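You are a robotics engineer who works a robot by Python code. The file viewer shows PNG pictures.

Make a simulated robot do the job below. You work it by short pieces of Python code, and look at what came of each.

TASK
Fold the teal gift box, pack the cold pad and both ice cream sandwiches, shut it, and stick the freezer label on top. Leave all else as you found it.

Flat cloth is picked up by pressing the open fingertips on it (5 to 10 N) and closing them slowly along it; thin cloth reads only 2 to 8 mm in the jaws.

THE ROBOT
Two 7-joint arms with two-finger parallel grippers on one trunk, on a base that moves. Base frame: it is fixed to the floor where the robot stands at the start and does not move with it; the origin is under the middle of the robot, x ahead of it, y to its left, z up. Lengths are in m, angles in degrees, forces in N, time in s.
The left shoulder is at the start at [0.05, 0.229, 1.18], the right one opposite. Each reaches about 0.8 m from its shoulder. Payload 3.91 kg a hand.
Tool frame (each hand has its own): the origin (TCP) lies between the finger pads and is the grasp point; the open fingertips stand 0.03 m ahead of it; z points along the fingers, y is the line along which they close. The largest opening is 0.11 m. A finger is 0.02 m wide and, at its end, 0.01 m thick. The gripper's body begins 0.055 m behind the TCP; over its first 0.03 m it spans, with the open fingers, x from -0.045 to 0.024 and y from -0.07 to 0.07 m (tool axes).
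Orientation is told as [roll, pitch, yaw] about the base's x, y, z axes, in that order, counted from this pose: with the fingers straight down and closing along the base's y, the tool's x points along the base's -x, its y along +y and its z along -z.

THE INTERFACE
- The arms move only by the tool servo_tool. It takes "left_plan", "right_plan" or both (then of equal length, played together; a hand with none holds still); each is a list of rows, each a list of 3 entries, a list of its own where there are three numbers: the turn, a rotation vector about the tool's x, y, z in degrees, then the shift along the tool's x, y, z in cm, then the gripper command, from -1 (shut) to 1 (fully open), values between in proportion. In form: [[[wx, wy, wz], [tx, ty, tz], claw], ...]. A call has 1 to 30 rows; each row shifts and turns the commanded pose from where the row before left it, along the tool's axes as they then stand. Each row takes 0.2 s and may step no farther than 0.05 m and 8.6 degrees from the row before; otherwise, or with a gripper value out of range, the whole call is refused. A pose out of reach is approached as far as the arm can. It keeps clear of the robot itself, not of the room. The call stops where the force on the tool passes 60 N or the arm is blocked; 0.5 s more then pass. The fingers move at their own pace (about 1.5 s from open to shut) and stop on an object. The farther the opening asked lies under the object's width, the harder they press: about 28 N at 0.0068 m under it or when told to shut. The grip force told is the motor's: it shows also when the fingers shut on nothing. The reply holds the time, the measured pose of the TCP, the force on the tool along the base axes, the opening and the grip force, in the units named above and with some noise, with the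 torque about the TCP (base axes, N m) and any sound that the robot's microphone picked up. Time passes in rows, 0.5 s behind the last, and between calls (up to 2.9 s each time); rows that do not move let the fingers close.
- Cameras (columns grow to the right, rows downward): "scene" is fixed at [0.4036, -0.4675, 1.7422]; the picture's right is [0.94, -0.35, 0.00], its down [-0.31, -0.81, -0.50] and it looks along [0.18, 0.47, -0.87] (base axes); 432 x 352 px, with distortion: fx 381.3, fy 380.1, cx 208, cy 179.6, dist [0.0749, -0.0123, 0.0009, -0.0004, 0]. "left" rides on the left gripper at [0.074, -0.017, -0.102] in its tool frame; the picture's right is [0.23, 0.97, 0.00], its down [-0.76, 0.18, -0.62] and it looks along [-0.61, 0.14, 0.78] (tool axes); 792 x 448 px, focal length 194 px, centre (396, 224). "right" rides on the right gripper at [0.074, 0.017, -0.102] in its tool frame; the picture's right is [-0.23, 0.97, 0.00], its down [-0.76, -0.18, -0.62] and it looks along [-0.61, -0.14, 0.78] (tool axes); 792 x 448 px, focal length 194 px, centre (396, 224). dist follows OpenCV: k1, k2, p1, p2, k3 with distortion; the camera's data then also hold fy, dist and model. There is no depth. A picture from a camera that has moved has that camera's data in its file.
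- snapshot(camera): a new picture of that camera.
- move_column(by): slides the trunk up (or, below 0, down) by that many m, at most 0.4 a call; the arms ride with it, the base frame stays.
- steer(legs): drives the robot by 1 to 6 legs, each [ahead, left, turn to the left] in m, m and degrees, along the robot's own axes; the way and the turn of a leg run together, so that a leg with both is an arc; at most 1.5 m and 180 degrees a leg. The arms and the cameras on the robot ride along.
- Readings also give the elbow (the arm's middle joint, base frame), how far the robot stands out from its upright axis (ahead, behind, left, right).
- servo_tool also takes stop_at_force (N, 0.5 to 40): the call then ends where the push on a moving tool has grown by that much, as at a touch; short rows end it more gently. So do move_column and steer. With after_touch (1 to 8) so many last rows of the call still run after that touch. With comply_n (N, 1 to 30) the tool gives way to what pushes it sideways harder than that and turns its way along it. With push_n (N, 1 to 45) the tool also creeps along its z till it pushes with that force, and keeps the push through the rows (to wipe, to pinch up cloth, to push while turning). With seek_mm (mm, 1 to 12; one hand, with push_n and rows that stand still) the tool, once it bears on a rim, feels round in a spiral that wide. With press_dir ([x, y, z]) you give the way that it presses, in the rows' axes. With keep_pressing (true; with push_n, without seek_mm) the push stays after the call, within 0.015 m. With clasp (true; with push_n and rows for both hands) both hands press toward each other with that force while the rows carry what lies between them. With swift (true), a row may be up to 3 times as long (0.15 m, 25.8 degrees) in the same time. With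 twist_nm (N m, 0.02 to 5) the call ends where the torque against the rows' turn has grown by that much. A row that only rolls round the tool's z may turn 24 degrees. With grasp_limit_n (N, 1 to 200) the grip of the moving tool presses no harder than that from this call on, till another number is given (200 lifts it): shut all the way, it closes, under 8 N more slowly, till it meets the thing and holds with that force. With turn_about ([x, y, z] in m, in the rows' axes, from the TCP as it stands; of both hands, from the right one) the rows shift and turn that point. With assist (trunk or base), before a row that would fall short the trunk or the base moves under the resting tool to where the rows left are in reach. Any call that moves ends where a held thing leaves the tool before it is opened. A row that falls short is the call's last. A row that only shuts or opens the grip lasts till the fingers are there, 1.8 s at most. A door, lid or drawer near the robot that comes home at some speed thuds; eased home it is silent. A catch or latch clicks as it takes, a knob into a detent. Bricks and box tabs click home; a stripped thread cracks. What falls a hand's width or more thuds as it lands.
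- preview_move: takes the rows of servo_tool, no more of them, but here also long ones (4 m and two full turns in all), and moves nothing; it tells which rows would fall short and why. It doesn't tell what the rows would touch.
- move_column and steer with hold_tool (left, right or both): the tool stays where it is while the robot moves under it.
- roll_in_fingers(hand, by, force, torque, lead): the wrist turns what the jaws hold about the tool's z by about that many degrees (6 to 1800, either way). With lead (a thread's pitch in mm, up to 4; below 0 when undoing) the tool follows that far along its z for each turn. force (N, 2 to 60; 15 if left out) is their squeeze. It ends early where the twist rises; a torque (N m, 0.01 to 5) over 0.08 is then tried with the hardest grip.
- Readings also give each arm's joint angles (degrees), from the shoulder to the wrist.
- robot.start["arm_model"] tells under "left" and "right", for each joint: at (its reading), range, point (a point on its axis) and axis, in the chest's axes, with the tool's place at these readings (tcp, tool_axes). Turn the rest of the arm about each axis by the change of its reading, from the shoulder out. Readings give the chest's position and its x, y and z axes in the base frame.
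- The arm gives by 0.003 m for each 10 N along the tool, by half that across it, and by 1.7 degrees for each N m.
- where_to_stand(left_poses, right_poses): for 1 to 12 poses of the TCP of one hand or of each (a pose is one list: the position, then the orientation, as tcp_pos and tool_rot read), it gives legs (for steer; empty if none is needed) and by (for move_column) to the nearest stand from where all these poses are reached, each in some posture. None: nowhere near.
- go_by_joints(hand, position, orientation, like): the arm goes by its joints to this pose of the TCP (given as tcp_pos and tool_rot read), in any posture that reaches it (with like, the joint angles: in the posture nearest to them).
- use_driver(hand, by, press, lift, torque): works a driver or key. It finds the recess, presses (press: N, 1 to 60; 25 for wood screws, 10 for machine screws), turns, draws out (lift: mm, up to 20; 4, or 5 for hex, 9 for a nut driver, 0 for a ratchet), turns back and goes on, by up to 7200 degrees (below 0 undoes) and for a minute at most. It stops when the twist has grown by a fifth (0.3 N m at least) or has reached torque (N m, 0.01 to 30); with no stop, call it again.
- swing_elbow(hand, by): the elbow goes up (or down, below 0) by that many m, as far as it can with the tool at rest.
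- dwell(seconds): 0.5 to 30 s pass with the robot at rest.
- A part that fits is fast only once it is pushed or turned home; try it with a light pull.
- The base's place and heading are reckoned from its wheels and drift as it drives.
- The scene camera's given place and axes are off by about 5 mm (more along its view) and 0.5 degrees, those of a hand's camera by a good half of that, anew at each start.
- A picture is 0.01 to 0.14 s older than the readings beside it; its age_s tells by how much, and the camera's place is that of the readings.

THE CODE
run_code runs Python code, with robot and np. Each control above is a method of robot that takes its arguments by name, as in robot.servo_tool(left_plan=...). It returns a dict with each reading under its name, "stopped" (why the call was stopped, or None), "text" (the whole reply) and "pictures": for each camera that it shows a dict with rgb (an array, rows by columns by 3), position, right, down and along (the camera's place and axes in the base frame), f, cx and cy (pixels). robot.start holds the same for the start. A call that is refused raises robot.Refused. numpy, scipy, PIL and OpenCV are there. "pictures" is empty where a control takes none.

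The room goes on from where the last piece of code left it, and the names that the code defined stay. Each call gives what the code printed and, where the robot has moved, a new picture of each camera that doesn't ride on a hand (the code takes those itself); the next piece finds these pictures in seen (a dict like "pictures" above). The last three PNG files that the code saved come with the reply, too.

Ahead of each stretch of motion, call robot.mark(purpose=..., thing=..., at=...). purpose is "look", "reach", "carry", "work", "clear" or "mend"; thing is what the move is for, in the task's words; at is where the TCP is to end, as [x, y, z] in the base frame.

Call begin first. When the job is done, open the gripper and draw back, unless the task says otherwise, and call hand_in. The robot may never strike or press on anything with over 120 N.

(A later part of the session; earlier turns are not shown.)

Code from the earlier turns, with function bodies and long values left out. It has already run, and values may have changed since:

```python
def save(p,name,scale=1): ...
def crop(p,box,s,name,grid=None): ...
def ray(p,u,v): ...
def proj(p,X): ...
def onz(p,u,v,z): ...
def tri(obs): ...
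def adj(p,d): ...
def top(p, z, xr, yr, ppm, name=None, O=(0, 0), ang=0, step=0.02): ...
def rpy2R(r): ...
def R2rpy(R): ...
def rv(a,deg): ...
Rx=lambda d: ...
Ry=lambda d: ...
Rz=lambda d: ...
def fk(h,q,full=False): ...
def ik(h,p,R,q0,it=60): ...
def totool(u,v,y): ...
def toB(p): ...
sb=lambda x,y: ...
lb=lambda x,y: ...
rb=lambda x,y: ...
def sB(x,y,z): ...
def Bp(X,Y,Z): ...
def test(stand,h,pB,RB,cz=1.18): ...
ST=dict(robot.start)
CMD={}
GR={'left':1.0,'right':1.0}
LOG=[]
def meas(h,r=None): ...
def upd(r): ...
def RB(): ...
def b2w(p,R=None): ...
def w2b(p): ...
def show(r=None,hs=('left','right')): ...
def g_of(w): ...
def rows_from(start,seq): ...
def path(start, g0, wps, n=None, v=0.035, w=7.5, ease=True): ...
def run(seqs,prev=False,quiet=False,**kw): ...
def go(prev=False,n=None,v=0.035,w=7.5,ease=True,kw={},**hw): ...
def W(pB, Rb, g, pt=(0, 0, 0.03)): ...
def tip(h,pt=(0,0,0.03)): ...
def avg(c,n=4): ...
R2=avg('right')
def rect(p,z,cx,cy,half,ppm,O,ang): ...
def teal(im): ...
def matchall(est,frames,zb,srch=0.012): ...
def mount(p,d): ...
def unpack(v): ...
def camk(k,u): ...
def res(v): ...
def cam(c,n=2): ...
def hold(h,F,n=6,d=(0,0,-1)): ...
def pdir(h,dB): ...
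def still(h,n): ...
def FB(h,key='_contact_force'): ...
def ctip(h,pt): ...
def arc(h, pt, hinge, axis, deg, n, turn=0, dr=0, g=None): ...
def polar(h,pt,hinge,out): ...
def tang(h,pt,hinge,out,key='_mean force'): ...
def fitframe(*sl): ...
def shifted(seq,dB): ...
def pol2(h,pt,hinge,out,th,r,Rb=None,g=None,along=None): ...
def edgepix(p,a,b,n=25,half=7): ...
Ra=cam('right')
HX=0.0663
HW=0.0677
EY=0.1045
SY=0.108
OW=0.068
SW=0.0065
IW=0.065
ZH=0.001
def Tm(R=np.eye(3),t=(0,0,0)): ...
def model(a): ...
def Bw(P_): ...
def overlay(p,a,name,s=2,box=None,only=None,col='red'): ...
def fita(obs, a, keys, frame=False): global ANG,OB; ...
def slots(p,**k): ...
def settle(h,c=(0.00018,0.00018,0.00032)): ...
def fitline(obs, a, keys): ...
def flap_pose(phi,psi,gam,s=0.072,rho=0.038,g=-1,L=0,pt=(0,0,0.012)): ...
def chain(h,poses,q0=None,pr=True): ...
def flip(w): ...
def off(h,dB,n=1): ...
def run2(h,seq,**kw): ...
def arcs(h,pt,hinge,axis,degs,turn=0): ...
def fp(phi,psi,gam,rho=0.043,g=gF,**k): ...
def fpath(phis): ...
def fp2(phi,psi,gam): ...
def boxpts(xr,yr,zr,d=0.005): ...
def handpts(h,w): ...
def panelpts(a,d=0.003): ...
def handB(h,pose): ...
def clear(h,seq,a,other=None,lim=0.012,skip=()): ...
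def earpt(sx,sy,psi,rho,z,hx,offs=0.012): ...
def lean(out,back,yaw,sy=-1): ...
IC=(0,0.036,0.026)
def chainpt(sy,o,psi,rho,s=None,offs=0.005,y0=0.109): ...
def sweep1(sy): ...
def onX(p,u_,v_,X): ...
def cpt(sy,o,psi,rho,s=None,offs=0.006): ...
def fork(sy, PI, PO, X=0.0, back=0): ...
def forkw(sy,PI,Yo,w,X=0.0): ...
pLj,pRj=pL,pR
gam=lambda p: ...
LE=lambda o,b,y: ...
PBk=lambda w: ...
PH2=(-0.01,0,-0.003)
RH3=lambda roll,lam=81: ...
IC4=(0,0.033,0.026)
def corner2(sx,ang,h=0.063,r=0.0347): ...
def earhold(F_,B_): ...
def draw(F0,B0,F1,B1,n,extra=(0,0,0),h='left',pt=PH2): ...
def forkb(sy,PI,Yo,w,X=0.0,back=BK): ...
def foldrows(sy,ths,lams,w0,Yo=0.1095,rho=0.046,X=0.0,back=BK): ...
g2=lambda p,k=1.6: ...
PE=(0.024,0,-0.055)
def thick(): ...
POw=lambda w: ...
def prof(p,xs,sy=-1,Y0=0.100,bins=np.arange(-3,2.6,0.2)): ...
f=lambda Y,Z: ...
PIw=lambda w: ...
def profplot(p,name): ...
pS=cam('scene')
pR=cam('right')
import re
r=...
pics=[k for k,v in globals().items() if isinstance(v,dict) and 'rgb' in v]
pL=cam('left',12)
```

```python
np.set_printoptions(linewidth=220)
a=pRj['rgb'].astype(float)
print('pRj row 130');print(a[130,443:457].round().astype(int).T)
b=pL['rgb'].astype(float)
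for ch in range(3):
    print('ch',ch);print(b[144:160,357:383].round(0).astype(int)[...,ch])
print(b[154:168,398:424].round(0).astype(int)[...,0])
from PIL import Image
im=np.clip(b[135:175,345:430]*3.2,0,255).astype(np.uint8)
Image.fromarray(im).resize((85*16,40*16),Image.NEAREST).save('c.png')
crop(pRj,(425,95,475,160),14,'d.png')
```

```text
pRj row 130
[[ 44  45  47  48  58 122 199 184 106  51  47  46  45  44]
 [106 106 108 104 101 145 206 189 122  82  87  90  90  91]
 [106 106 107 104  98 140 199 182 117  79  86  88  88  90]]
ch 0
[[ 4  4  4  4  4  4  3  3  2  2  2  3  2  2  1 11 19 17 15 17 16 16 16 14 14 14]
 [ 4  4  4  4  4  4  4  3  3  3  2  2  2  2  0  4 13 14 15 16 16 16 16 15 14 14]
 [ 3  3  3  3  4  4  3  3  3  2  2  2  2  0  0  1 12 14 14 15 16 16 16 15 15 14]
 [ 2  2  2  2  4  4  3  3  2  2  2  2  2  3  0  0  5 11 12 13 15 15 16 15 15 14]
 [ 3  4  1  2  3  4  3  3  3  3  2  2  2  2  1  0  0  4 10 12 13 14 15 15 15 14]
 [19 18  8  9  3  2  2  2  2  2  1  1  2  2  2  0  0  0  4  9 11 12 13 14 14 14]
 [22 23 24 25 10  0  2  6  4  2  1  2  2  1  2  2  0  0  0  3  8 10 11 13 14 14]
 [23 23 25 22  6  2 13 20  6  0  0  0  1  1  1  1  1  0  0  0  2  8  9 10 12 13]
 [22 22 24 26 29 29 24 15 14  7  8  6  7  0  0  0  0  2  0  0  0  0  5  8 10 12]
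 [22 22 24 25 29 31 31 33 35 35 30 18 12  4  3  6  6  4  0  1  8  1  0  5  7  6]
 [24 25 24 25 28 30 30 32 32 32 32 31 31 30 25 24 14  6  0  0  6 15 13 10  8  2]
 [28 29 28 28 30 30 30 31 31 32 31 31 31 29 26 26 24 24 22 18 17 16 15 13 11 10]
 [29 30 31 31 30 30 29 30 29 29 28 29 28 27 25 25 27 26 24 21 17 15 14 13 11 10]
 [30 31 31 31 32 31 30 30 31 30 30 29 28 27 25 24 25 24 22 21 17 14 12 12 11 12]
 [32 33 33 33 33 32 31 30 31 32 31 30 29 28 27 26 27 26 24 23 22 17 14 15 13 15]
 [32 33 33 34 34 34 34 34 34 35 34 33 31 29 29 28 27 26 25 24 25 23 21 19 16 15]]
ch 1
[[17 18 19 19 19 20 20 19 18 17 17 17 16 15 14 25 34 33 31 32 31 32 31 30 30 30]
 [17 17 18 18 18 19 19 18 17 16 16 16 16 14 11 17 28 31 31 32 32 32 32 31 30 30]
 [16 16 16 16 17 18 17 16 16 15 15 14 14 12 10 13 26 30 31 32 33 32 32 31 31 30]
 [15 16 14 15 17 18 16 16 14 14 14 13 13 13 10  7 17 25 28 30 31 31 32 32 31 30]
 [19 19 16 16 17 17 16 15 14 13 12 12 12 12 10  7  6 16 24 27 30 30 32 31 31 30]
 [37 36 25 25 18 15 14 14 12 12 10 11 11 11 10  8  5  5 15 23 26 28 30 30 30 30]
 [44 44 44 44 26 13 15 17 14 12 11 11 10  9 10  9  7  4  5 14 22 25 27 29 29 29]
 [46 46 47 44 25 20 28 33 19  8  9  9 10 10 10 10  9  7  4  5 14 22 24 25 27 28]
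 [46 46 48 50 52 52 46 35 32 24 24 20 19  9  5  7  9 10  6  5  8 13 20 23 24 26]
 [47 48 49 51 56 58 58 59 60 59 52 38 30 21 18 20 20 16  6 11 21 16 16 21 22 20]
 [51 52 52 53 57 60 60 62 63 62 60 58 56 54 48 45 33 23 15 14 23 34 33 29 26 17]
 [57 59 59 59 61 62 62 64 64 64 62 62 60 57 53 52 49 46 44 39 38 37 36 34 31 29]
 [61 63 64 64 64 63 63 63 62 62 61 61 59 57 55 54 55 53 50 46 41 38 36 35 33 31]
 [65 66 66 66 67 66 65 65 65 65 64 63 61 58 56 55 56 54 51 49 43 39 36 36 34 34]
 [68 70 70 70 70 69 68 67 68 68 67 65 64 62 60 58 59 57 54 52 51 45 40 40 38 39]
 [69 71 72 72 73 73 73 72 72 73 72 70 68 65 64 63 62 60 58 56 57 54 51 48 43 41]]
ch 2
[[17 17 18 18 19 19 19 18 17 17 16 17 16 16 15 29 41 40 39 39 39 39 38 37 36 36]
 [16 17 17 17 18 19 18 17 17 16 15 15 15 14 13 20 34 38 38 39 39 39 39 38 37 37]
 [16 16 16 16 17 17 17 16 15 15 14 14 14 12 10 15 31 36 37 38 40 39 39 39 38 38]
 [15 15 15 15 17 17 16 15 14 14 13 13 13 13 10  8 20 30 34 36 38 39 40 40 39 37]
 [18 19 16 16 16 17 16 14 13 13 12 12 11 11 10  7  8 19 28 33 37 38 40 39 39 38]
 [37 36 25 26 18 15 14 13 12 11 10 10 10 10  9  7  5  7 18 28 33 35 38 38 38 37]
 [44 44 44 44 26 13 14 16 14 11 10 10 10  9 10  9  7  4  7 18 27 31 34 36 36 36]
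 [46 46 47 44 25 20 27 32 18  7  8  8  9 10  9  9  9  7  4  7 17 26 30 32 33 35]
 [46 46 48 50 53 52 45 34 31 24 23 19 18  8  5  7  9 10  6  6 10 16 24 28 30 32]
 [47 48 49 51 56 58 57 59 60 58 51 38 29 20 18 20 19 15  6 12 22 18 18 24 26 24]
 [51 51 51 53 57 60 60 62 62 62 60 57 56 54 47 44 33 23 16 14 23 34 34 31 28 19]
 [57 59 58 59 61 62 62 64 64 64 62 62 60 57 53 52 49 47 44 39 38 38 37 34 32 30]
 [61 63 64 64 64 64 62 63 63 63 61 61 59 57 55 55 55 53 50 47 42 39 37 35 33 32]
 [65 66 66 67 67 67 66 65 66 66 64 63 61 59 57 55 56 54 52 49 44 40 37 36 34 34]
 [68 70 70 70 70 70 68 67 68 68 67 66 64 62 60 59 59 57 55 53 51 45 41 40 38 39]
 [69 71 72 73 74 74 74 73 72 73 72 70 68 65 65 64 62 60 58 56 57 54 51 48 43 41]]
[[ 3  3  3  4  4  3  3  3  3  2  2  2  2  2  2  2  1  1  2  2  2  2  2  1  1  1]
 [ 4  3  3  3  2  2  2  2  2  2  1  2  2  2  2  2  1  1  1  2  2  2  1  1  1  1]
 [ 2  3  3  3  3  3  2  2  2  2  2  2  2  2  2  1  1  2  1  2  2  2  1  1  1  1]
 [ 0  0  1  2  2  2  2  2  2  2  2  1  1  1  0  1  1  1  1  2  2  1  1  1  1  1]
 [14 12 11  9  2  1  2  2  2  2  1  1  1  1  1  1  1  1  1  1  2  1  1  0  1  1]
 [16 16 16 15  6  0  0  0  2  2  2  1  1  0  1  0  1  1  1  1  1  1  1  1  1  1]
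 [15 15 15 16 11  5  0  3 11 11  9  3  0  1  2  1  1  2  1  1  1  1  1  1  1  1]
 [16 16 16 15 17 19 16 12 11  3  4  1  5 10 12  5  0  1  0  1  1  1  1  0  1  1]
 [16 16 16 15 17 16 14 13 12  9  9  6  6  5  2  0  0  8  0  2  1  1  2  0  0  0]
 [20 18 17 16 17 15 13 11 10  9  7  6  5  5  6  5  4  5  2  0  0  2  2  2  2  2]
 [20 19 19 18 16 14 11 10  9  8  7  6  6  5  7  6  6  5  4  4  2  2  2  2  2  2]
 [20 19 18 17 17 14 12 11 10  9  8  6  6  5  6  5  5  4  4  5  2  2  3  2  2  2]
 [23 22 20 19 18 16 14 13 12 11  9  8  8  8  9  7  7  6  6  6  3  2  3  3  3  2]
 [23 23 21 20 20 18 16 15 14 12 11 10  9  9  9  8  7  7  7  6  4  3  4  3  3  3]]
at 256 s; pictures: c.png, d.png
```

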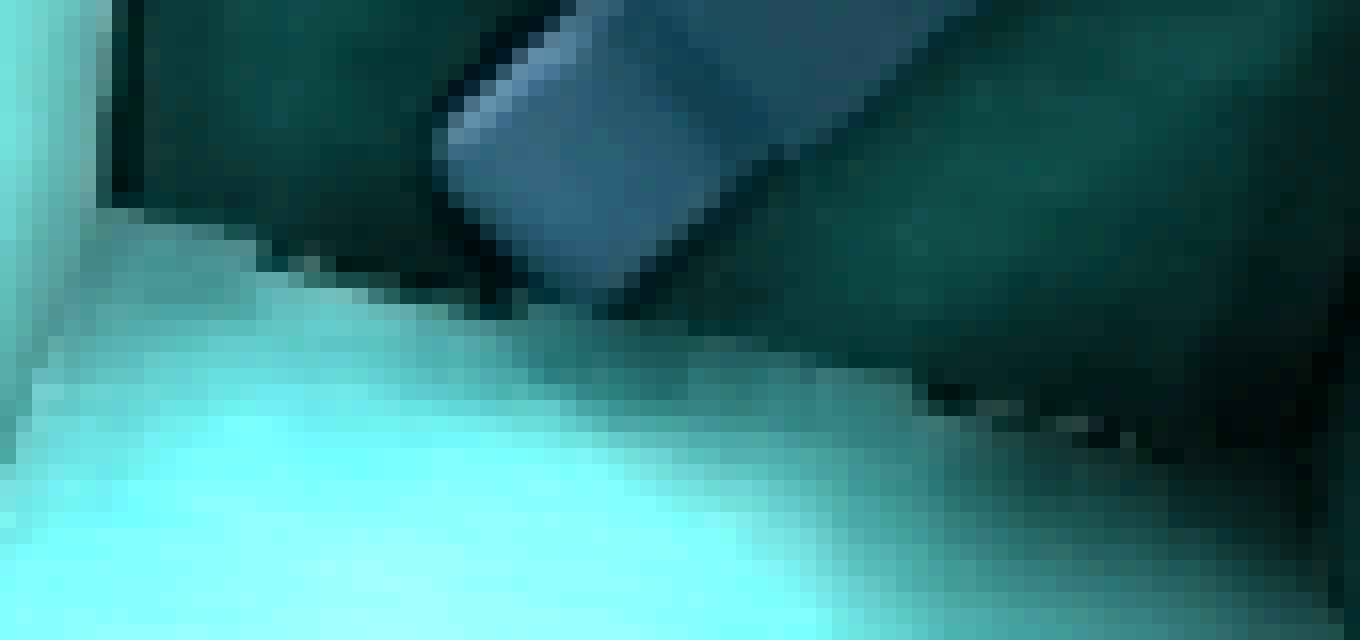

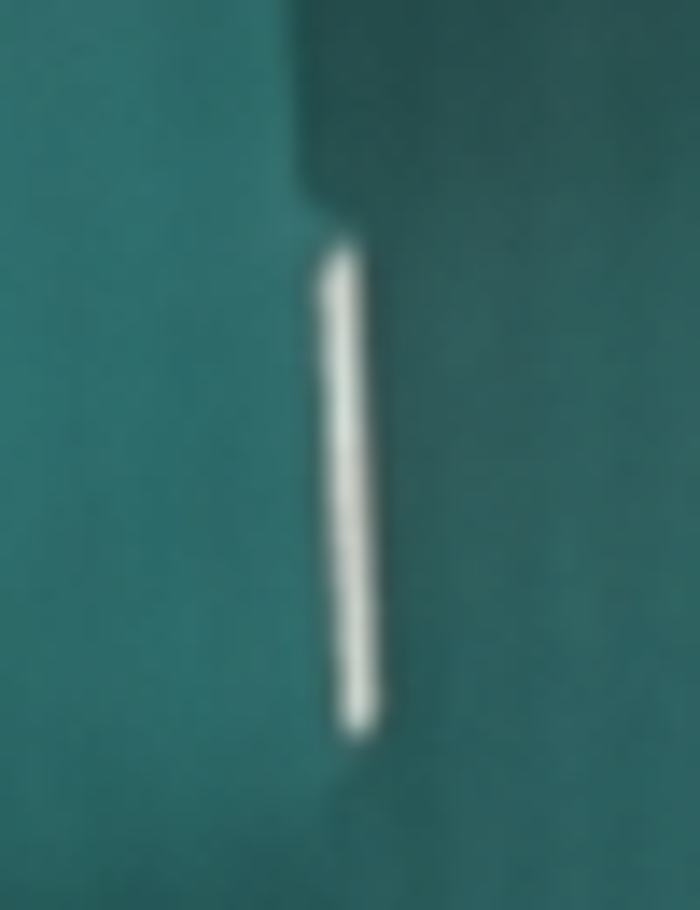

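```python
b=pL['rgb'].astype(float)
# reference line of wall edge from non-tab columns
def edge(c,r0):
    col=b[r0-4:r0+5,c,1];lo=col[:2].mean();hi=col[-2:].mean();m=(lo+hi)/2
    i=np.where(col>m)[0][0];return r0-4+i-1+(m-col[i-1])/(col[i]-col[i-1])
cs=list(range(353,361))+list(range(387,401))
es=[edge(c,int(round(148.9+0.215*(c-358.5)))) for c in cs]
k=np.polyfit(cs,es,1);print(k,np.round(np.array(es)-np.polyval(k,cs),2))
for name,cr in(('non-tab',range(387,401)),('front tab',range(404,416)),('back tab',range(363,375))):
    pts=[]
    for c in cr:
        e=np.polyval(k,c)
        for r in range(int(e)-3,int(e)+6): pts.append((r-e,*b[r,c]))
    pts=np.array(pts);print(name)
    for lo in np.arange(-1.5,3.6,.33):
        m=(pts[:,0]>=lo)&(pts[:,0]<lo+.33)
        if m.any(): print('  %.2f'%(lo+.165),pts[m,1:].mean(0).round(1),m.sum())
pR=cam('right',8)
crop(g2(pR,1.9),(335,235,435,295),12,'c.png')
crop(g2(pR,1.9),(325,30,425,270),5,'d.png')
```

```text
[ 0.2215 69.7037] [-0.2   0.29  0.1  -0.02 -0.1  -0.27  0.17  0.   -0.25  0.22 -0.09 -0.17  0.09  0.06  0.06 -0.02  0.38  0.15  0.01 -0.08 -0.13 -0.21]
non-tab
  -1.33 [ 2.  16.8 16.8] 5
  -1.00 [ 1.4 16.8 16.6] 5
  -0.67 [ 2.8 18.8 18.8] 4
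  -0.34 [ 7.2 24.  24.2] 5
  -0.01 [11.8 29.6 29.4] 5
  0.32 [12.  30.8 30.8] 4
  0.65 [13.  32.  32.2] 5
  0.98 [13.8 34.2 34.2] 5
  1.31 [13.8 35.2 35.2] 4
  1.64 [13.6 35.2 35.2] 5
  1.97 [14.4 36.8 36.6] 5
  2.30 [15.2 38.5 38.5] 4
  2.63 [14.6 37.8 37.4] 5
  2.96 [15.8 39.2 39. ] 4
  3.29 [16.5 40.8 40.8] 4
  3.62 [15.4 39.4 39.2] 5
front tab
  -1.33 [ 1.4 10.4  9.6] 5
  -1.00 [ 2.  11.3 10. ] 3
  -0.67 [1.  9.2 8.2] 4
  -0.34 [1.6 8.8 8.2] 5
  -0.01 [10.7 20.  19. ] 3
  0.32 [ 8.5 18.  16.8] 4
  0.65 [0.8 9.8 8.8] 5
  0.98 [ 3.  13.7 12.3] 3
  1.31 [ 6.8 17.8 16.8] 4
  1.64 [ 9.5 22.5 22. ] 4
  1.97 [ 7.2 19.2 18.2] 4
  2.30 [ 7.3 19.7 19. ] 3
  2.63 [ 7.5 21.  20.2] 4
  2.96 [ 8.5 23.2 23. ] 4
  3.29 [ 7.  21.5 21.2] 4
  3.62 [ 7.  21.8 21.2] 4
back tab
  -1.33 [ 1.8 11.  10.5] 4
  -1.00 [ 1.2 11.2 10.5] 4
  -0.67 [ 2.2 11.5 11.2] 4
  -0.34 [ 1.8 11.2 10.5] 4
  -0.01 [0.5 9.  8.5] 4
  0.32 [ 2.5 13.  12. ] 4
  0.65 [ 9.8 23.  22. ] 4
  0.98 [ 7.5 22.5 22. ] 4
  1.31 [ 7.8 25.  24.5] 4
  1.64 [14.8 34.  33.5] 4
  1.97 [25.8 47.8 46.8] 4
  2.30 [31.  54.8 54.8] 4
  2.63 [29.8 55.5 55.2] 4
  2.96 [28.8 55.8 55.5] 4
  3.29 [29.8 58.8 58.5] 4
  3.62 [30.2 59.8 59.8] 4
at 256 s; pictures: c.png, d.png
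```

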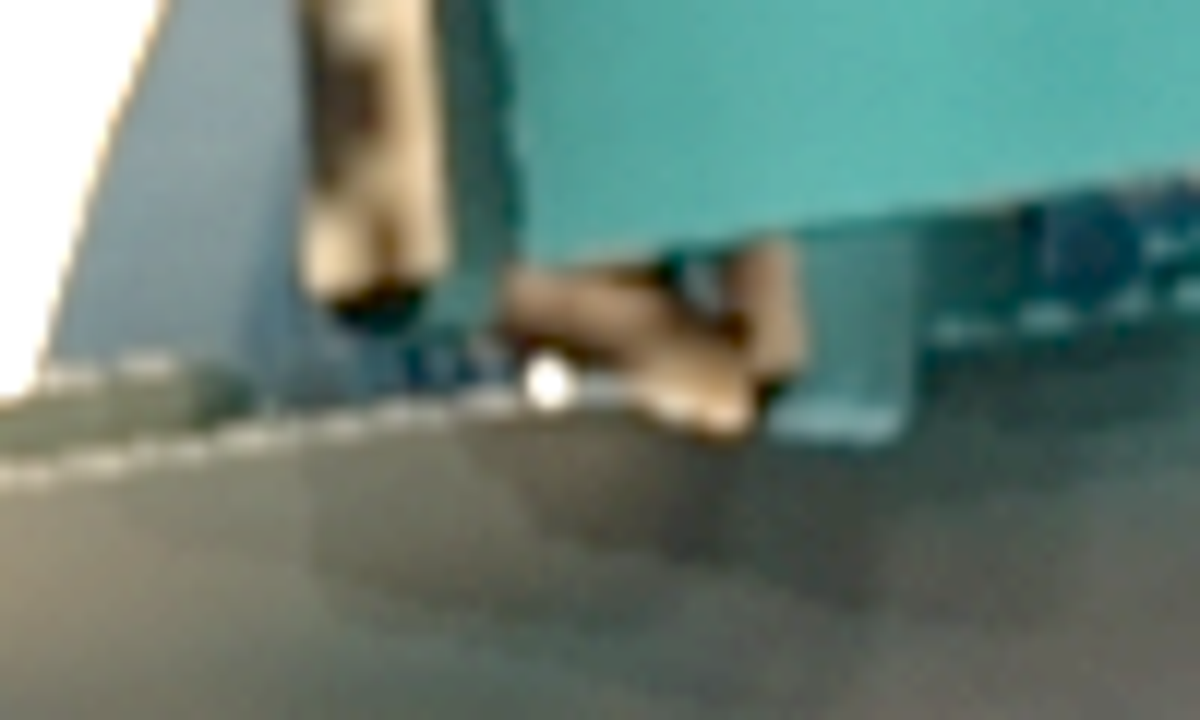

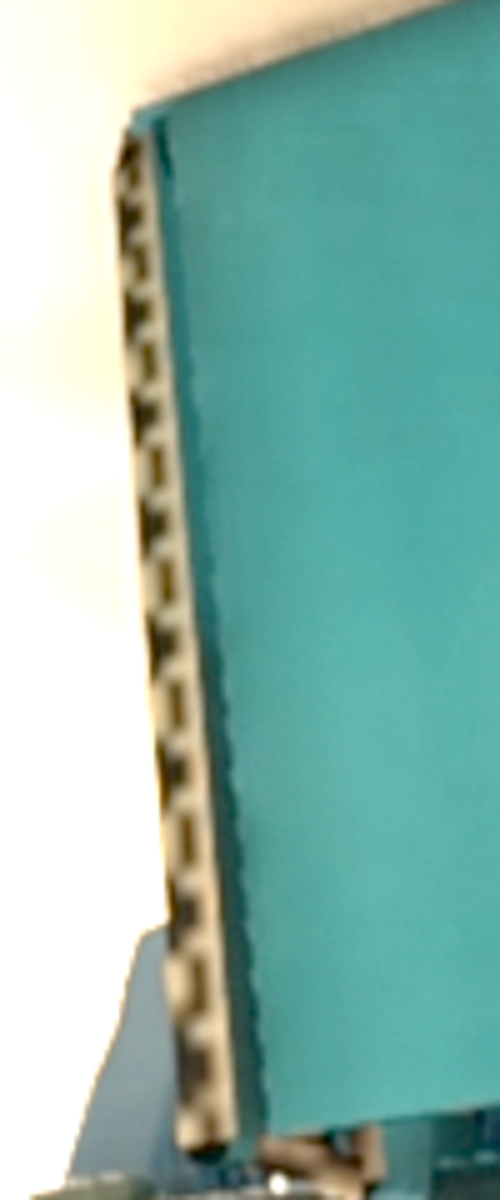

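```python
import cv2
from PIL import Image,ImageDraw
def rectX(p,X,yr,zr,ppm,name,k=1.9,step=.002):
    ys=np.arange(yr[0],yr[1],-1/ppm);zs=np.arange(zr[1],zr[0],-1/ppm)
    YY,ZZ=np.meshgrid(ys,zs)
    P=np.stack([np.full(YY.size,X),YY.ravel(),ZZ.ravel()],1)
    Pw=np.array(Bp(0,0,0))+P@RB().T
    d=Pw-np.array(p['position']);z=d@np.array(p['along'])
    u=p['cx']+p['f']*(d@np.array(p['right']))/z;v=p['cy']+p['f']*(d@np.array(p['down']))/z
    im=cv2.remap(np.asarray(g2(p,k)['rgb']).astype(np.float32),u.reshape(YY.shape).astype(np.float32),v.reshape(YY.shape).astype(np.float32),cv2.INTER_CUBIC)
    I=Image.fromarray(np.clip(im,0,255).astype(np.uint8));D=ImageDraw.Draw(I)
    for y in np.arange(np.floor(yr[0]/step)*step,yr[1],-step):
        x=(yr[0]-y)*ppm;D.line([(x,0),(x,12)],fill='red');D.text((x+2,12),'%.0f'%(y*1000),fill='red')
        for zz in np.arange(np.ceil(zr[0]/step)*step,zr[1],step):
            yy=(zr[1]-zz)*ppm;D.ellipse([x-1,yy-1,x+1,yy+1],fill='red')
    for zz in np.arange(np.ceil(zr[0]/step)*step,zr[1],step):
        yy=(zr[1]-zz)*ppm;D.text((2,yy),'%.0f'%(zz*1000),fill='red')
    I.save(name)
rectX(pR,-.063,(-.092,-.116),(.062,.078),50000,'a.png')
rectX(pR,-.067,(-.092,-.120),(-.006,.078),13000,'b.png')
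print(ZH,HX,SY,EY,HW,OW,SW,IW)
```

```text
0.001 0.0663 0.108 0.1045 0.0677 0.068 0.0065 0.065
at 256 s; pictures: a.png, b.png
```

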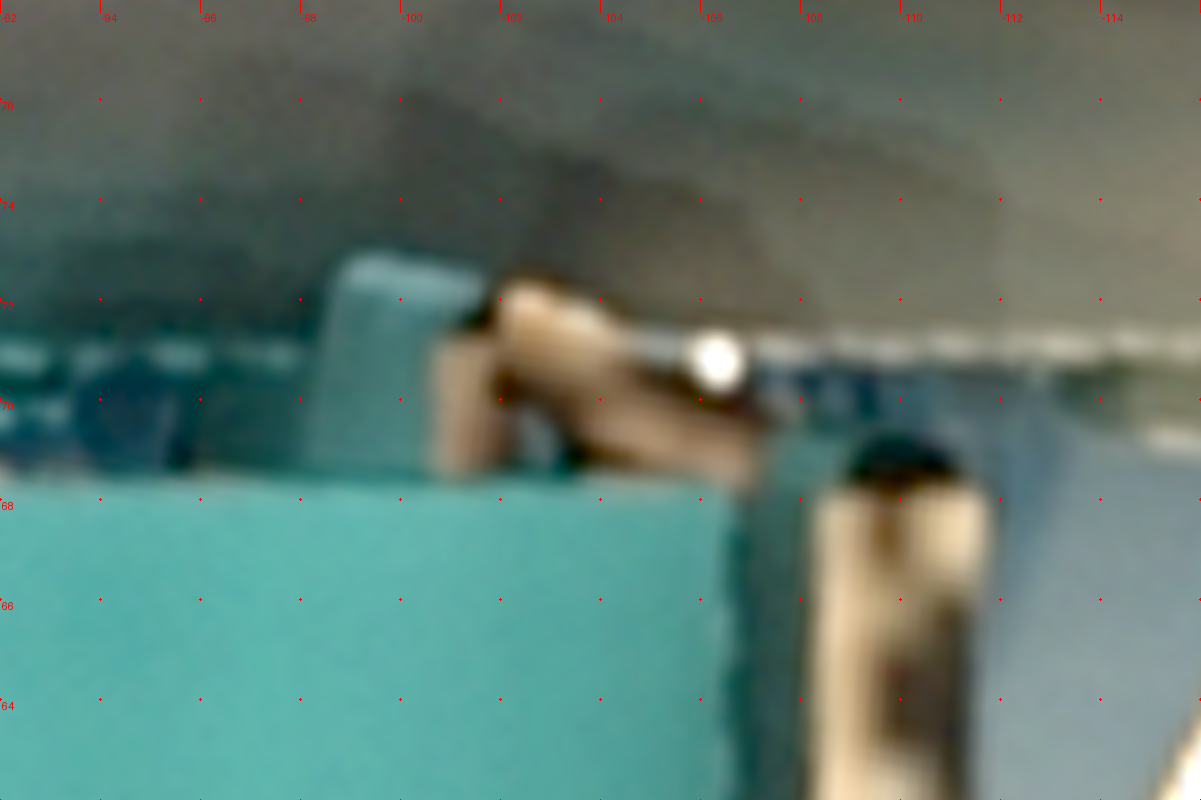

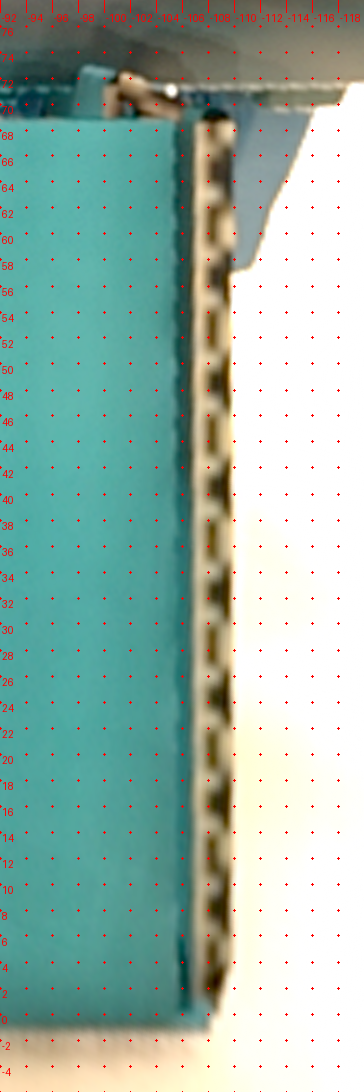

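```python
import os,glob,time
for f in sorted(glob.glob('*.png'),key=os.path.getmtime)[-25:]: print(f,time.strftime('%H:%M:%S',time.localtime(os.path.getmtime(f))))
print([k for k in LOG[-1].keys()])
from scipy.spatial.transform import Rotation as Rot
for i,r in enumerate(LOG[-48:]):
    try:
        p,R=meas('right',r)
        pb=w2b(p);Rb=RB().T@R
        pe=pb+Rb@np.array(PE);tp=pb+Rb@np.array([0,r['right_opening']/2,.03])
        F=RB().T@np.array(r['right_contact_force'])
        print(len(LOG)-48+i,r['clock'],'PE',(pe*1000).round(1),'tipI',(tp*1000).round(1),'F',F.round(1),'op',r['right_opening'],'gf',r['right_gripper_force'],'z',Rb[:,2].round(2), list(r.get('pictures',{}).keys()))
    except Exception as e: print(e)
```

```text
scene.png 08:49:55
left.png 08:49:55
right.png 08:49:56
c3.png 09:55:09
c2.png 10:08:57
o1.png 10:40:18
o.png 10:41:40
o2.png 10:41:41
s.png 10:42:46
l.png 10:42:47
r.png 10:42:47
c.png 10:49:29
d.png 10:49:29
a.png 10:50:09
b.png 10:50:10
['stopped', 'text', 'clock', 'left_tcp_pos', 'left_tool_rot', 'left_contact_force', 'left_mean force', 'left_still pressing with', 'left_torque', 'left_opening', 'left_gripper_force', 'left_joint angles', 'left_elbow', 'right_tcp_pos', 'right_tool_rot', 'right_contact_force', 'right_mean force', 'right_torque', 'right_opening', 'right_gripper_force', 'right_joint angles', 'right_elbow', "right joints allow a turn about the tool's z of", 'trunk travel left (down, up)', 'robot x, y, heading', 'stands out', 'chest position', 'chest axes']
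79 158.8 PE [ -41.4 -143.7   87.9] tipI [  -5.1 -122.9    7. ] F [ 0.2  0.9 -0.5] op 0.0449 gf 0.0 z [ 0.14 -0.01 -0.99] []
80 159.8 PE [ -43.4 -143.6   84. ] tipI [  -6.5 -123.     3.3] F [-2.2 -5.7 27.5] op 0.0449 gf 0.0 z [ 0.14 -0.01 -0.99] []
81 164.1 PE [ -42.8 -143.4   84.2] tipI [  -6.3 -122.8    3.2] F [-4.1 -6.  25.2] op 0.0449 gf 0.0 z [ 0.14 -0.01 -0.99] []
82 167.6 PE [ -42.7 -143.4   84.2] tipI [  -6.2 -122.8    3.2] F [-3.8 -5.4 24.8] op 0.0449 gf 0.1 z [ 0.14 -0.01 -0.99] []
83 170.3 PE [ -42.7 -143.3   84.2] tipI [  -6.2 -122.8    3.2] F [-4.3 -6.1 25.1] op 0.0449 gf 0.0 z [ 0.14 -0.01 -0.99] []
84 175.3 PE [ -43.3 -144.1   85.3] tipI [  -6.8 -123.6    4.3] F [-3.9 -4.9 25. ] op 0.0449 gf 0.0 z [ 0.14 -0.01 -0.99] []
85 179.3 PE [ -43.4 -144.1   85.2] tipI [  -6.8 -123.6    4.4] F [-3.1 -4.8 24.3] op 0.0449 gf 0.0 z [ 0.14 -0.01 -0.99] []
86 181.2 PE [ -43.4 -144.1   85.2] tipI [  -6.8 -123.5    4.4] F [-4.4 -4.8 24.5] op 0.0449 gf 0.2 z [ 0.14 -0.01 -0.99] []
87 184.6 PE [ -43.3 -144.1   85.2] tipI [  -6.7 -123.3    4.4] F [-3.3 -4.1 25.2] op 0.0449 gf 0.0 z [ 0.14 -0.01 -0.99] []
88 186.0 PE [ -43.3 -144.1   85.2] tipI [  -6.7 -123.3    4.4] F [-3.6 -4.3 25.1] op 0.0449 gf 0.0 z [ 0.14 -0.01 -0.99] []
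89 187.1 PE [ -43.6 -144.1   85.1] tipI [  -6.7 -123.3    4.4] F [-0.6 -4.4 26.2] op 0.0449 gf 0.0 z [ 0.14 -0.01 -0.99] []
90 189.5 PE [ -43.7 -144.    85.1] tipI [  -6.6 -123.3    4.4] F [-1.3 -3.4 25.4] op 0.0449 gf 0.0 z [ 0.14 -0.01 -0.99] []
91 190.6 PE [ -43.5 -143.9   85.2] tipI [  -6.7 -123.4    4.4] F [-1.1 -3.9 25.9] op 0.0449 gf 0.0 z [ 0.14 -0.01 -0.99] []
92 191.4 PE [ -43.7 -144.1   85.1] tipI [  -6.6 -123.3    4.5] F [-0.9 -3.9 25.6] op 0.0449 gf 0.1 z [ 0.14 -0.01 -0.99] []
93 194.3 PE [ -50.5 -291.5  180. ] tipI [ -18.2 -263.3   97.3] F [ 1.1 -0.6  0.9] op 0.0596 gf 0.0 z [ 0.08 -0.   -1.  ] []
94 195.9 PE [ -49.5 -306.6  171.7] tipI [ -17.2 -278.6   88.9] F [-0.3  0.7  0.3] op 0.0594 gf 0.1 z [ 0.08 -0.01 -1.  ] []
95 199.4 PE [ -43.  -219.9  134.1] tipI [  -8.2 -158.3   73.3] F [-0.1 -1.1  1.9] op 0.0597 gf 0.2 z [ 0.11  0.44 -0.89] []
96 202.7 PE [ -44.  -224.1  169.6] tipI [ -11.9 -196.    87.7] F [-0.3  0.1 -0.5] op 0.0542 gf 0.0 z [ 0.09  0.02 -1.  ] []
97 203.7 PE [ -43.5 -224.3  169.5] tipI [ -11.4 -196.2   87.6] F [-0.6 -0.4  0.4] op 0.0542 gf 0.0 z [ 0.09  0.02 -1.  ] []
98 204.8 PE [ -45.  -224.1  170. ] tipI [ -12.8 -196.    88.1] F [ 0.3 -0.6 -1.1] op 0.0542 gf 0.0 z [ 0.09  0.02 -1.  ] []
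99 207.1 PE [ -45.1 -224.1  170.5] tipI [ -12.9 -196.    88.6] F [-0.4  0.  -0.9] op 0.0542 gf 0.1 z [ 0.09  0.02 -1.  ] []
100 208.4 PE [ -45.2 -224.2  170.5] tipI [ -12.9 -196.2   88.6] F [-0.1  0.3  0.8] op 0.0542 gf 0.1 z [ 0.09  0.02 -1.  ] []
101 214.5 PE [ -39.5 -134.2  143.1] tipI [ -6.1 -63.5  93.7] F [-0.2 -0.6  1. ] op 0.0545 gf 0.5 z [ 0.1   0.6  -0.79] []
102 216.6 PE [ -38.5 -136.   143.3] tipI [ -5.  -65.4  93.9] F [ 0.3 -0.6  0.1] op 0.0545 gf 0.0 z [ 0.11  0.6  -0.79] []
103 220.4 PE [-37.8 -94.3 120.7] tipI [ -5.7 -69.5  40.1] F [-0.5 -0.8  0.2] op 0.0365 gf 1.4 z [ 0.09  0.09 -0.99] []
104 222.8 PE [-37.2 -98.7 113. ] tipI [ -5.4 -92.5  30.6] F [1.2 4.  1.7] op 0.0123 gf 11.0 z [ 0.09  0.01 -1.  ] []
105 225.2 PE [-37.6 -98.8 110.8] tipI [ -6.3 -95.5  28.2] F [ 0.9  3.8 -0.7] op 0.0082 gf 28.0 z [ 0.09 -0.   -1.  ] []
106 227.0 PE [-36.9 -98.4  96.1] tipI [ -4.6 -94.9  13.8] F [-0.6 -0.8 24.1] op 0.0091 gf 17.1 z [ 0.1 -0.  -1. ] []
107 228.3 PE [-36.9 -98.2  95.6] tipI [ -4.5 -95.3  13.4] F [-3.5 -2.1 39.4] op 0.0086 gf 27.6 z [ 0.1  -0.01 -1.  ] []
108 229.6 PE [-37.6 -96.8  96. ] tipI [ -5.2 -97.   13.7] F [-5.1 -2.2 25.5] op 0.0109 gf 27.8 z [ 0.1  -0.06 -0.99] []
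109 230.7 PE [-36.7 -99.2  95.4] tipI [ -6.2 -94.8  12.3] F [ 0.7  2.6 -1.8] op 0.0152 gf 1.3 z [ 0.08 -0.03 -1.  ] []
110 232.6 PE [-47.8 -98.4  85. ] tipI [ 23.5 -94.4  32.4] F [-1.9  2.2 -0.6] op 0.0153 gf 1.8 z [ 0.61 -0.04 -0.79] []
111 234.0 PE [-45.9 -99.   70.1] tipI [ 24.7 -95.1  16.6] F [-1.9 -1.7 24.3] op 0.0148 gf 0.3 z [ 0.6  -0.04 -0.8 ] []
112 235.7 PE [ -46.2 -100.1   69.1] tipI [ 24.1 -98.3  15.4] F [-2.7 -2.2 23.2] op 0.0122 gf 25.7 z [ 0.6  -0.06 -0.8 ] []
113 237.5 PE [ -46.3 -100.    68.6] tipI [ 24.2 -98.3  14.9] F [-3.3 -3.2 37.7] op 0.0131 gf 6.8 z [ 0.6  -0.07 -0.79] []
114 238.8 PE [-46.2 -99.9  69. ] tipI [ 24.  -98.2  15.1] F [-1.5  1.2 10.4] op 0.0131 gf 10.0 z [ 0.6  -0.07 -0.8 ] []
115 239.9 PE [ -45.4 -100.2   71.1] tipI [ 25.8 -93.1  17.8] F [-2.3 -1.8  6.9] op 0.0251 gf 0.2 z [ 0.61 -0.07 -0.79] []
116 241.6 PE [-47.4 -98.9  75.4] tipI [ 23.9 -98.3  23. ] F [0.7 1.6 2.6] op 0.0123 gf 12.1 z [ 0.62 -0.07 -0.79] []
117 243.6 PE [ -47.6 -101.    70.2] tipI [ 23.5 -99.7  17.5] F [-1.5 -3.3 25.5] op 0.013 gf 8.1 z [ 0.61 -0.07 -0.79] []
118 244.5 PE [-45.7 -97.5  70.5] tipI [ 25.3 -94.5  17.3] F [-0.7 -2.9  9.8] op 0.0197 gf 0.5 z [ 0.61 -0.09 -0.79] []
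119 245.7 PE [-47.1 -97.9  69.1] tipI [ 23.5 -94.8  15.2] F [ 0.2 -4.3 18.3] op 0.0197 gf 0.0 z [ 0.6  -0.09 -0.79] []
120 247.1 PE [-47.  -96.2  71.1] tipI [ 23.6 -95.7  17.5] F [-1.3 -2.4 18.5] op 0.0163 gf 7.5 z [ 0.6  -0.1  -0.79] []
121 248.5 PE [-46.2 -99.6  70.9] tipI [ 24.3 -99.1  17.3] F [ 0.  -0.8 17.7] op 0.0138 gf 11.5 z [ 0.6  -0.08 -0.79] []
122 249.7 PE [ -47.9 -105.    73.2] tipI [ 23.4 -96.8  20.3] F [-0.1  3.7  5.1] op 0.0244 gf 0.0 z [ 0.61 -0.04 -0.79] []
123 251.7 PE [ -47.6 -109.1   72.6] tipI [ 23.3 -99.4  19.5] F [-1.4  2.3  3.5] op 0.0244 gf 0.4 z [ 0.61 -0.03 -0.79] []
124 252.6 PE [ -47.5 -108.5   72. ] tipI [ 23.8 -99.5  19.3] F [0.7 0.6 5.5] op 0.0245 gf 0.6 z [ 0.61 -0.04 -0.79] []
125 253.8 PE [ -47.7 -108.7   71.9] tipI [ 23.8 -99.7  19.3] F [2.5 6.9 4.4] op 0.0249 gf 2.2 z [ 0.61 -0.04 -0.79] []
126 255.7 PE [ -49.1 -109.    68.1] tipI [ 21.1 -99.5  13.9] F [ 0.7  5.9 31. ] op 0.0243 gf 1.0 z [ 0.59 -0.03 -0.8 ] []
at 256 s; pictures: none, as the robot has not moved
```

```python
print(GR,PH2,PE,IC,IC4)
for r in LOG[-34:]:
    p,R=meas('left',r);pb=w2b(p);Rb=RB().T@R
    print(r['clock'],((pb+Rb@np.array(PH2))*1000).round(1),(RB().T@np.array(r['left_contact_force'])).round(1),r['left_opening'],r['left_gripper_force'],r.get('left_still pressing with'))
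```

```text
{'left': -0.12839417996126656, 'right': -0.5636363636363636} (-0.01, 0, -0.003) (0.024, 0, -0.055) (0, 0.036, 0.026) (0, 0.033, 0.026)
194.3 [ 5.  52.7 59.1] [-5.   4.1 17.8] 0.021 0.1 19
195.9 [ 4.9 52.7 59.1] [-4.7  4.4 18.1] 0.021 0.2 19
199.4 [ 5.8 53.  34.9] [ 0.3 -0.4  2. ] 0.0248 0.1 19
202.7 [  3.2 112.2  85.8] [-0.7  0.1 -0.4] 0.0825 0.0 None
203.7 [  4.8 120.   74.2] [0.5 0.5 0.3] 0.0992 0.1 None
204.8 [  6.7 118.7  71.9] [ 0.6  3.  25.7] 0.0983 0.0 None
207.1 [  0.6 120.1  68.1] [-0.4  3.6 23.3] 0.0596 0.1 None
208.4 [ -0.2 119.4  70. ] [-1.2  2.4 24.4] 0.0853 0.1 None
214.5 [ -0.  119.8  69.9] [-0.2  1.9 23.9] 0.0854 0.0 None
216.6 [  0.8 121.1  62. ] [ 0.1  5.3 23.2] 0.0464 0.1 None
220.4 [  0.9 120.9  61.9] [ 0.5  4.1 22.3] 0.0463 0.2 None
222.8 [  0.8 120.7  62. ] [ 1.   3.2 22.3] 0.0465 0.1 None
225.2 [  0.8 120.6  61.9] [ 1.5  2.  22.3] 0.0465 0.0 None
227.0 [ -0.3 119.9  62.8] [ 3.8  1.9 19.3] 0.0467 0.0 None
228.3 [ -0.6 119.8  63. ] [ 5.8  1.7 17.8] 0.0471 0.1 None
229.6 [ -0.6 119.8  63. ] [ 4.9  2.4 18.4] 0.0471 0.0 None
230.7 [ -0.6 122.2  62.9] [ 0.   4.9 20.3] 0.0467 0.0 None
232.6 [ -0.9 119.8  63. ] [-1.2  1.3 21. ] 0.0468 0.0 None
234.0 [ -0.8 116.6  63.4] [ 3.8 -0.2 19.7] 0.0473 0.1 None
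235.7 [ -0.9 116.7  63.4] [ 2.9 -0.7 18.9] 0.0474 0.0 None
237.5 [ -0.9 116.9  63.6] [ 4.5  0.7 18.7] 0.0474 0.1 None
238.8 [ -0.9 117.   63.4] [-0.5 -0.4 19.6] 0.0476 0.1 None
239.9 [ -1.  117.1  63.3] [ 0.2 -0.4 20. ] 0.0474 0.0 None
241.6 [ -0.7 117.9  62.2] [-1.  -0.3 21.3] 0.0473 0.1 None
243.6 [ -0.7 117.9  63.1] [ 2.5  0.6 19.8] 0.0473 0.1 None
244.5 [ -0.6 118.   63.1] [-0.5  0.1 19.9] 0.0473 0.0 None
245.7 [ -0.7 118.   63.1] [ 1.6 -0.2 20.2] 0.0474 0.1 None
247.1 [ -0.7 118.1  63.1] [ 0.8 -0.9 19.7] 0.0474 0.0 None
248.5 [ -0.7 118.1  63.1] [ 0.6 -0.7 19.5] 0.0474 0.1 None
249.7 [ -0.7 118.2  63. ] [-1.2 -1.4 21.4] 0.0476 0.0 None
251.7 [  0.1 117.5  64.3] [-0.4 -1.3  5.6] 0.0479 0.0 None
252.6 [  0.3 118.2  63.3] [-2.   2.4 19.7] 0.0483 0.4 21
253.8 [  0.4 118.1  63.2] [-2.6  1.3 20.5] 0.0482 0.7 21
255.7 [  0.4 117.9  63.1] [-0.3  1.3 20.8] 0.0481 0.4 21
at 256 s; pictures: none, as the robot has not moved
```

```python
def snd(r):
    x=[l for l in r['text'].split('\n') if not any(l.startswith(k) for k in ('left_','right_','clock','trunk travel','robot x','stands out','chest','right joints','left joints'))]
    if x: print('  >>',x)
robot.mark(purpose='mend',thing='teal gift box: right wall tabs',at=[float(x) for x in meas('right')[0]])
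p,R=CMD['right']
r=run({'right':[(p+np.array([0,0,dz]),R,GR['right']) for dz in (.004,.009,.013)]},quiet=True);snd(r);thick()
p,R=CMD['left'];w0=(GR['left']+1)*.055
seq=[(p,R,g_of(w0+dw)) for dw in (.0035,.007,.007,.007,.007)]
r=run({'left':seq},quiet=True,push_n=15,press_dir=pdir('left',(0,0,-1)),keep_pressing=True);snd(r)
print('L',tip('left',PH2),FB('left'),ST['left_opening']);thick()
pL=cam('left',4);pR=cam('right',4)
rectX(pR,-.063,(-.092,-.116),(.062,.082),40000,'a.png');crop(g2(pL,2.2),(345,95,440,175),10,'c.png')
```

```text
I [ 0.015  -0.0996  0.0108] O [-0.0271 -0.1223  0.0678] thick 22.6 PE [-0.0469 -0.1091  0.0713] [ 2.25 11.97 10.5 ] [ 0.03  0.9  -0.22]
L [0.0018 0.1186 0.0634] [ 0.33  1.16 14.8 ] 0.054
I [ 0.0155 -0.1001  0.0113] O [-0.0273 -0.1222  0.0678] thick 22.1 PE [-0.0471 -0.1092  0.0712] [ 1.7   9.08 10.8 ] [ 0.04  0.85 -0.21]
at 258 s; pictures: scene, a.png, c.png
```

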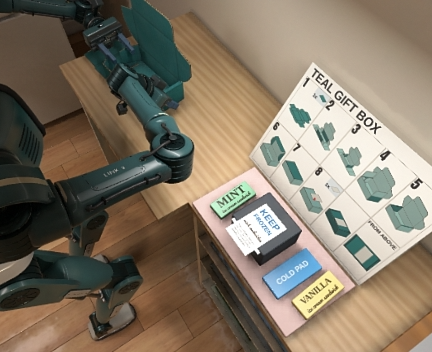

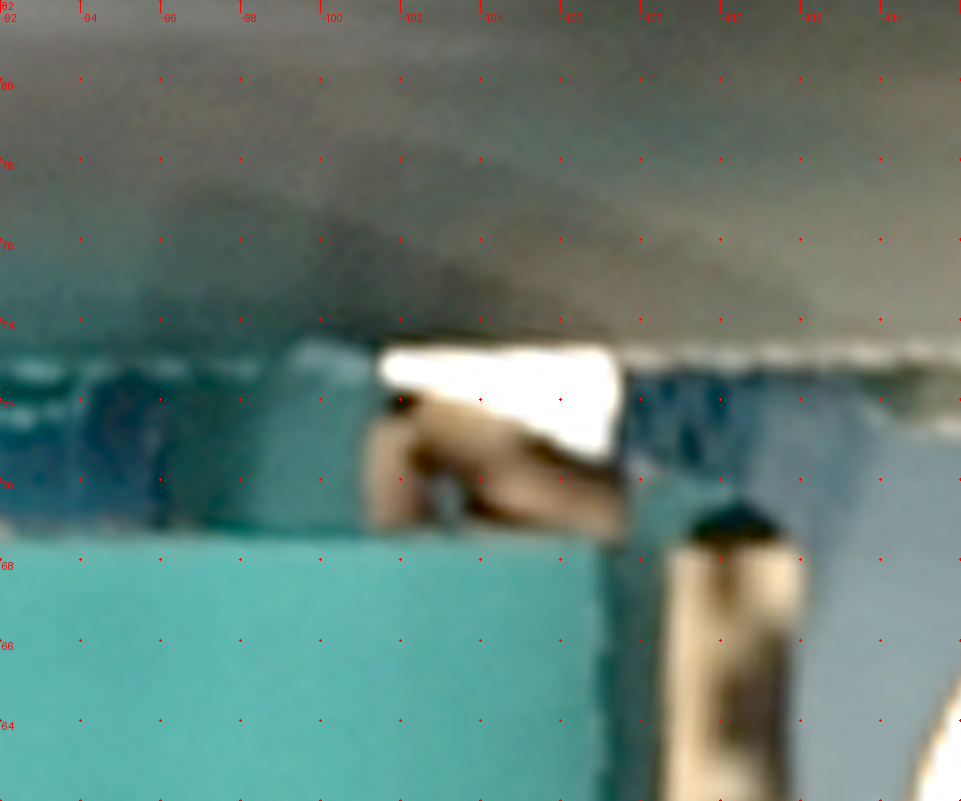

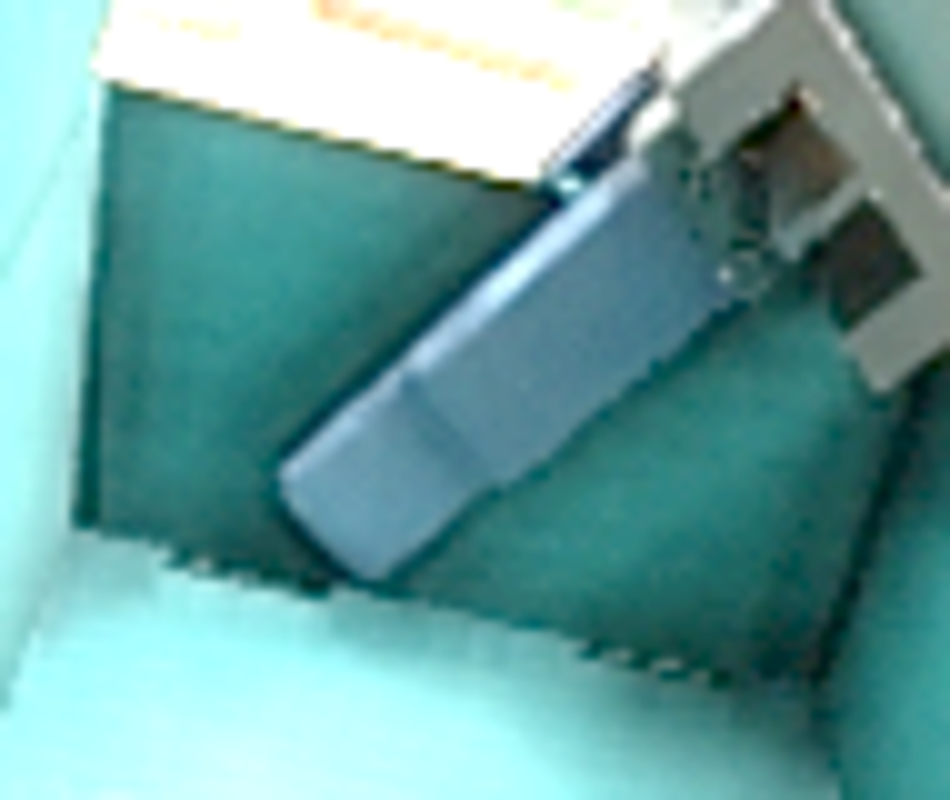

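```python
p,R=CMD['right']
r=run({'right':[(p+RB()@np.array([0,.0025,.007])*s,R,GR['right']) for s in (.5,1)]},quiet=True);snd(r);thick()
print('L',tip('left',PH2),FB('left'),ST['left_opening'])
p,R=CMD['left']
r=run({'left':still('left',6)},quiet=True,push_n=9,press_dir=pdir('left',(0,0,-1)),keep_pressing=True);snd(r)
print('L',tip('left',PH2),FB('left'),ST['left_opening']);thick()
pL=cam('left',4);pR=cam('right',4)
rectX(pR,-.063,(-.092,-.116),(.062,.082),40000,'a.png');crop(g2(pL,2.2),(345,95,440,175),10,'c.png');save(g2(pL,1.4),'l.png',2)
```

```text
I [ 0.0133 -0.1008  0.0122] O [-0.0297 -0.123   0.0685] thick 22.2 PE [-0.0496 -0.11    0.0716] [0.4  4.76 2.  ] [ 0.09  0.34 -0.03]
L [0.0019 0.1184 0.0634] [-0.76  1.67 14.6 ] 0.0537
L [0.0018 0.1191 0.0645] [0.43 0.59 9.5 ] 0.0541
I [ 0.0136 -0.101   0.0127] O [-0.0297 -0.123   0.0688] thick 22.0 PE [-0.0496 -0.1102  0.0718] [-1.44  3.85  2.8 ] [0.14 0.3  0.05]
at 260 s; pictures: scene, a.png, c.png, l.png
```

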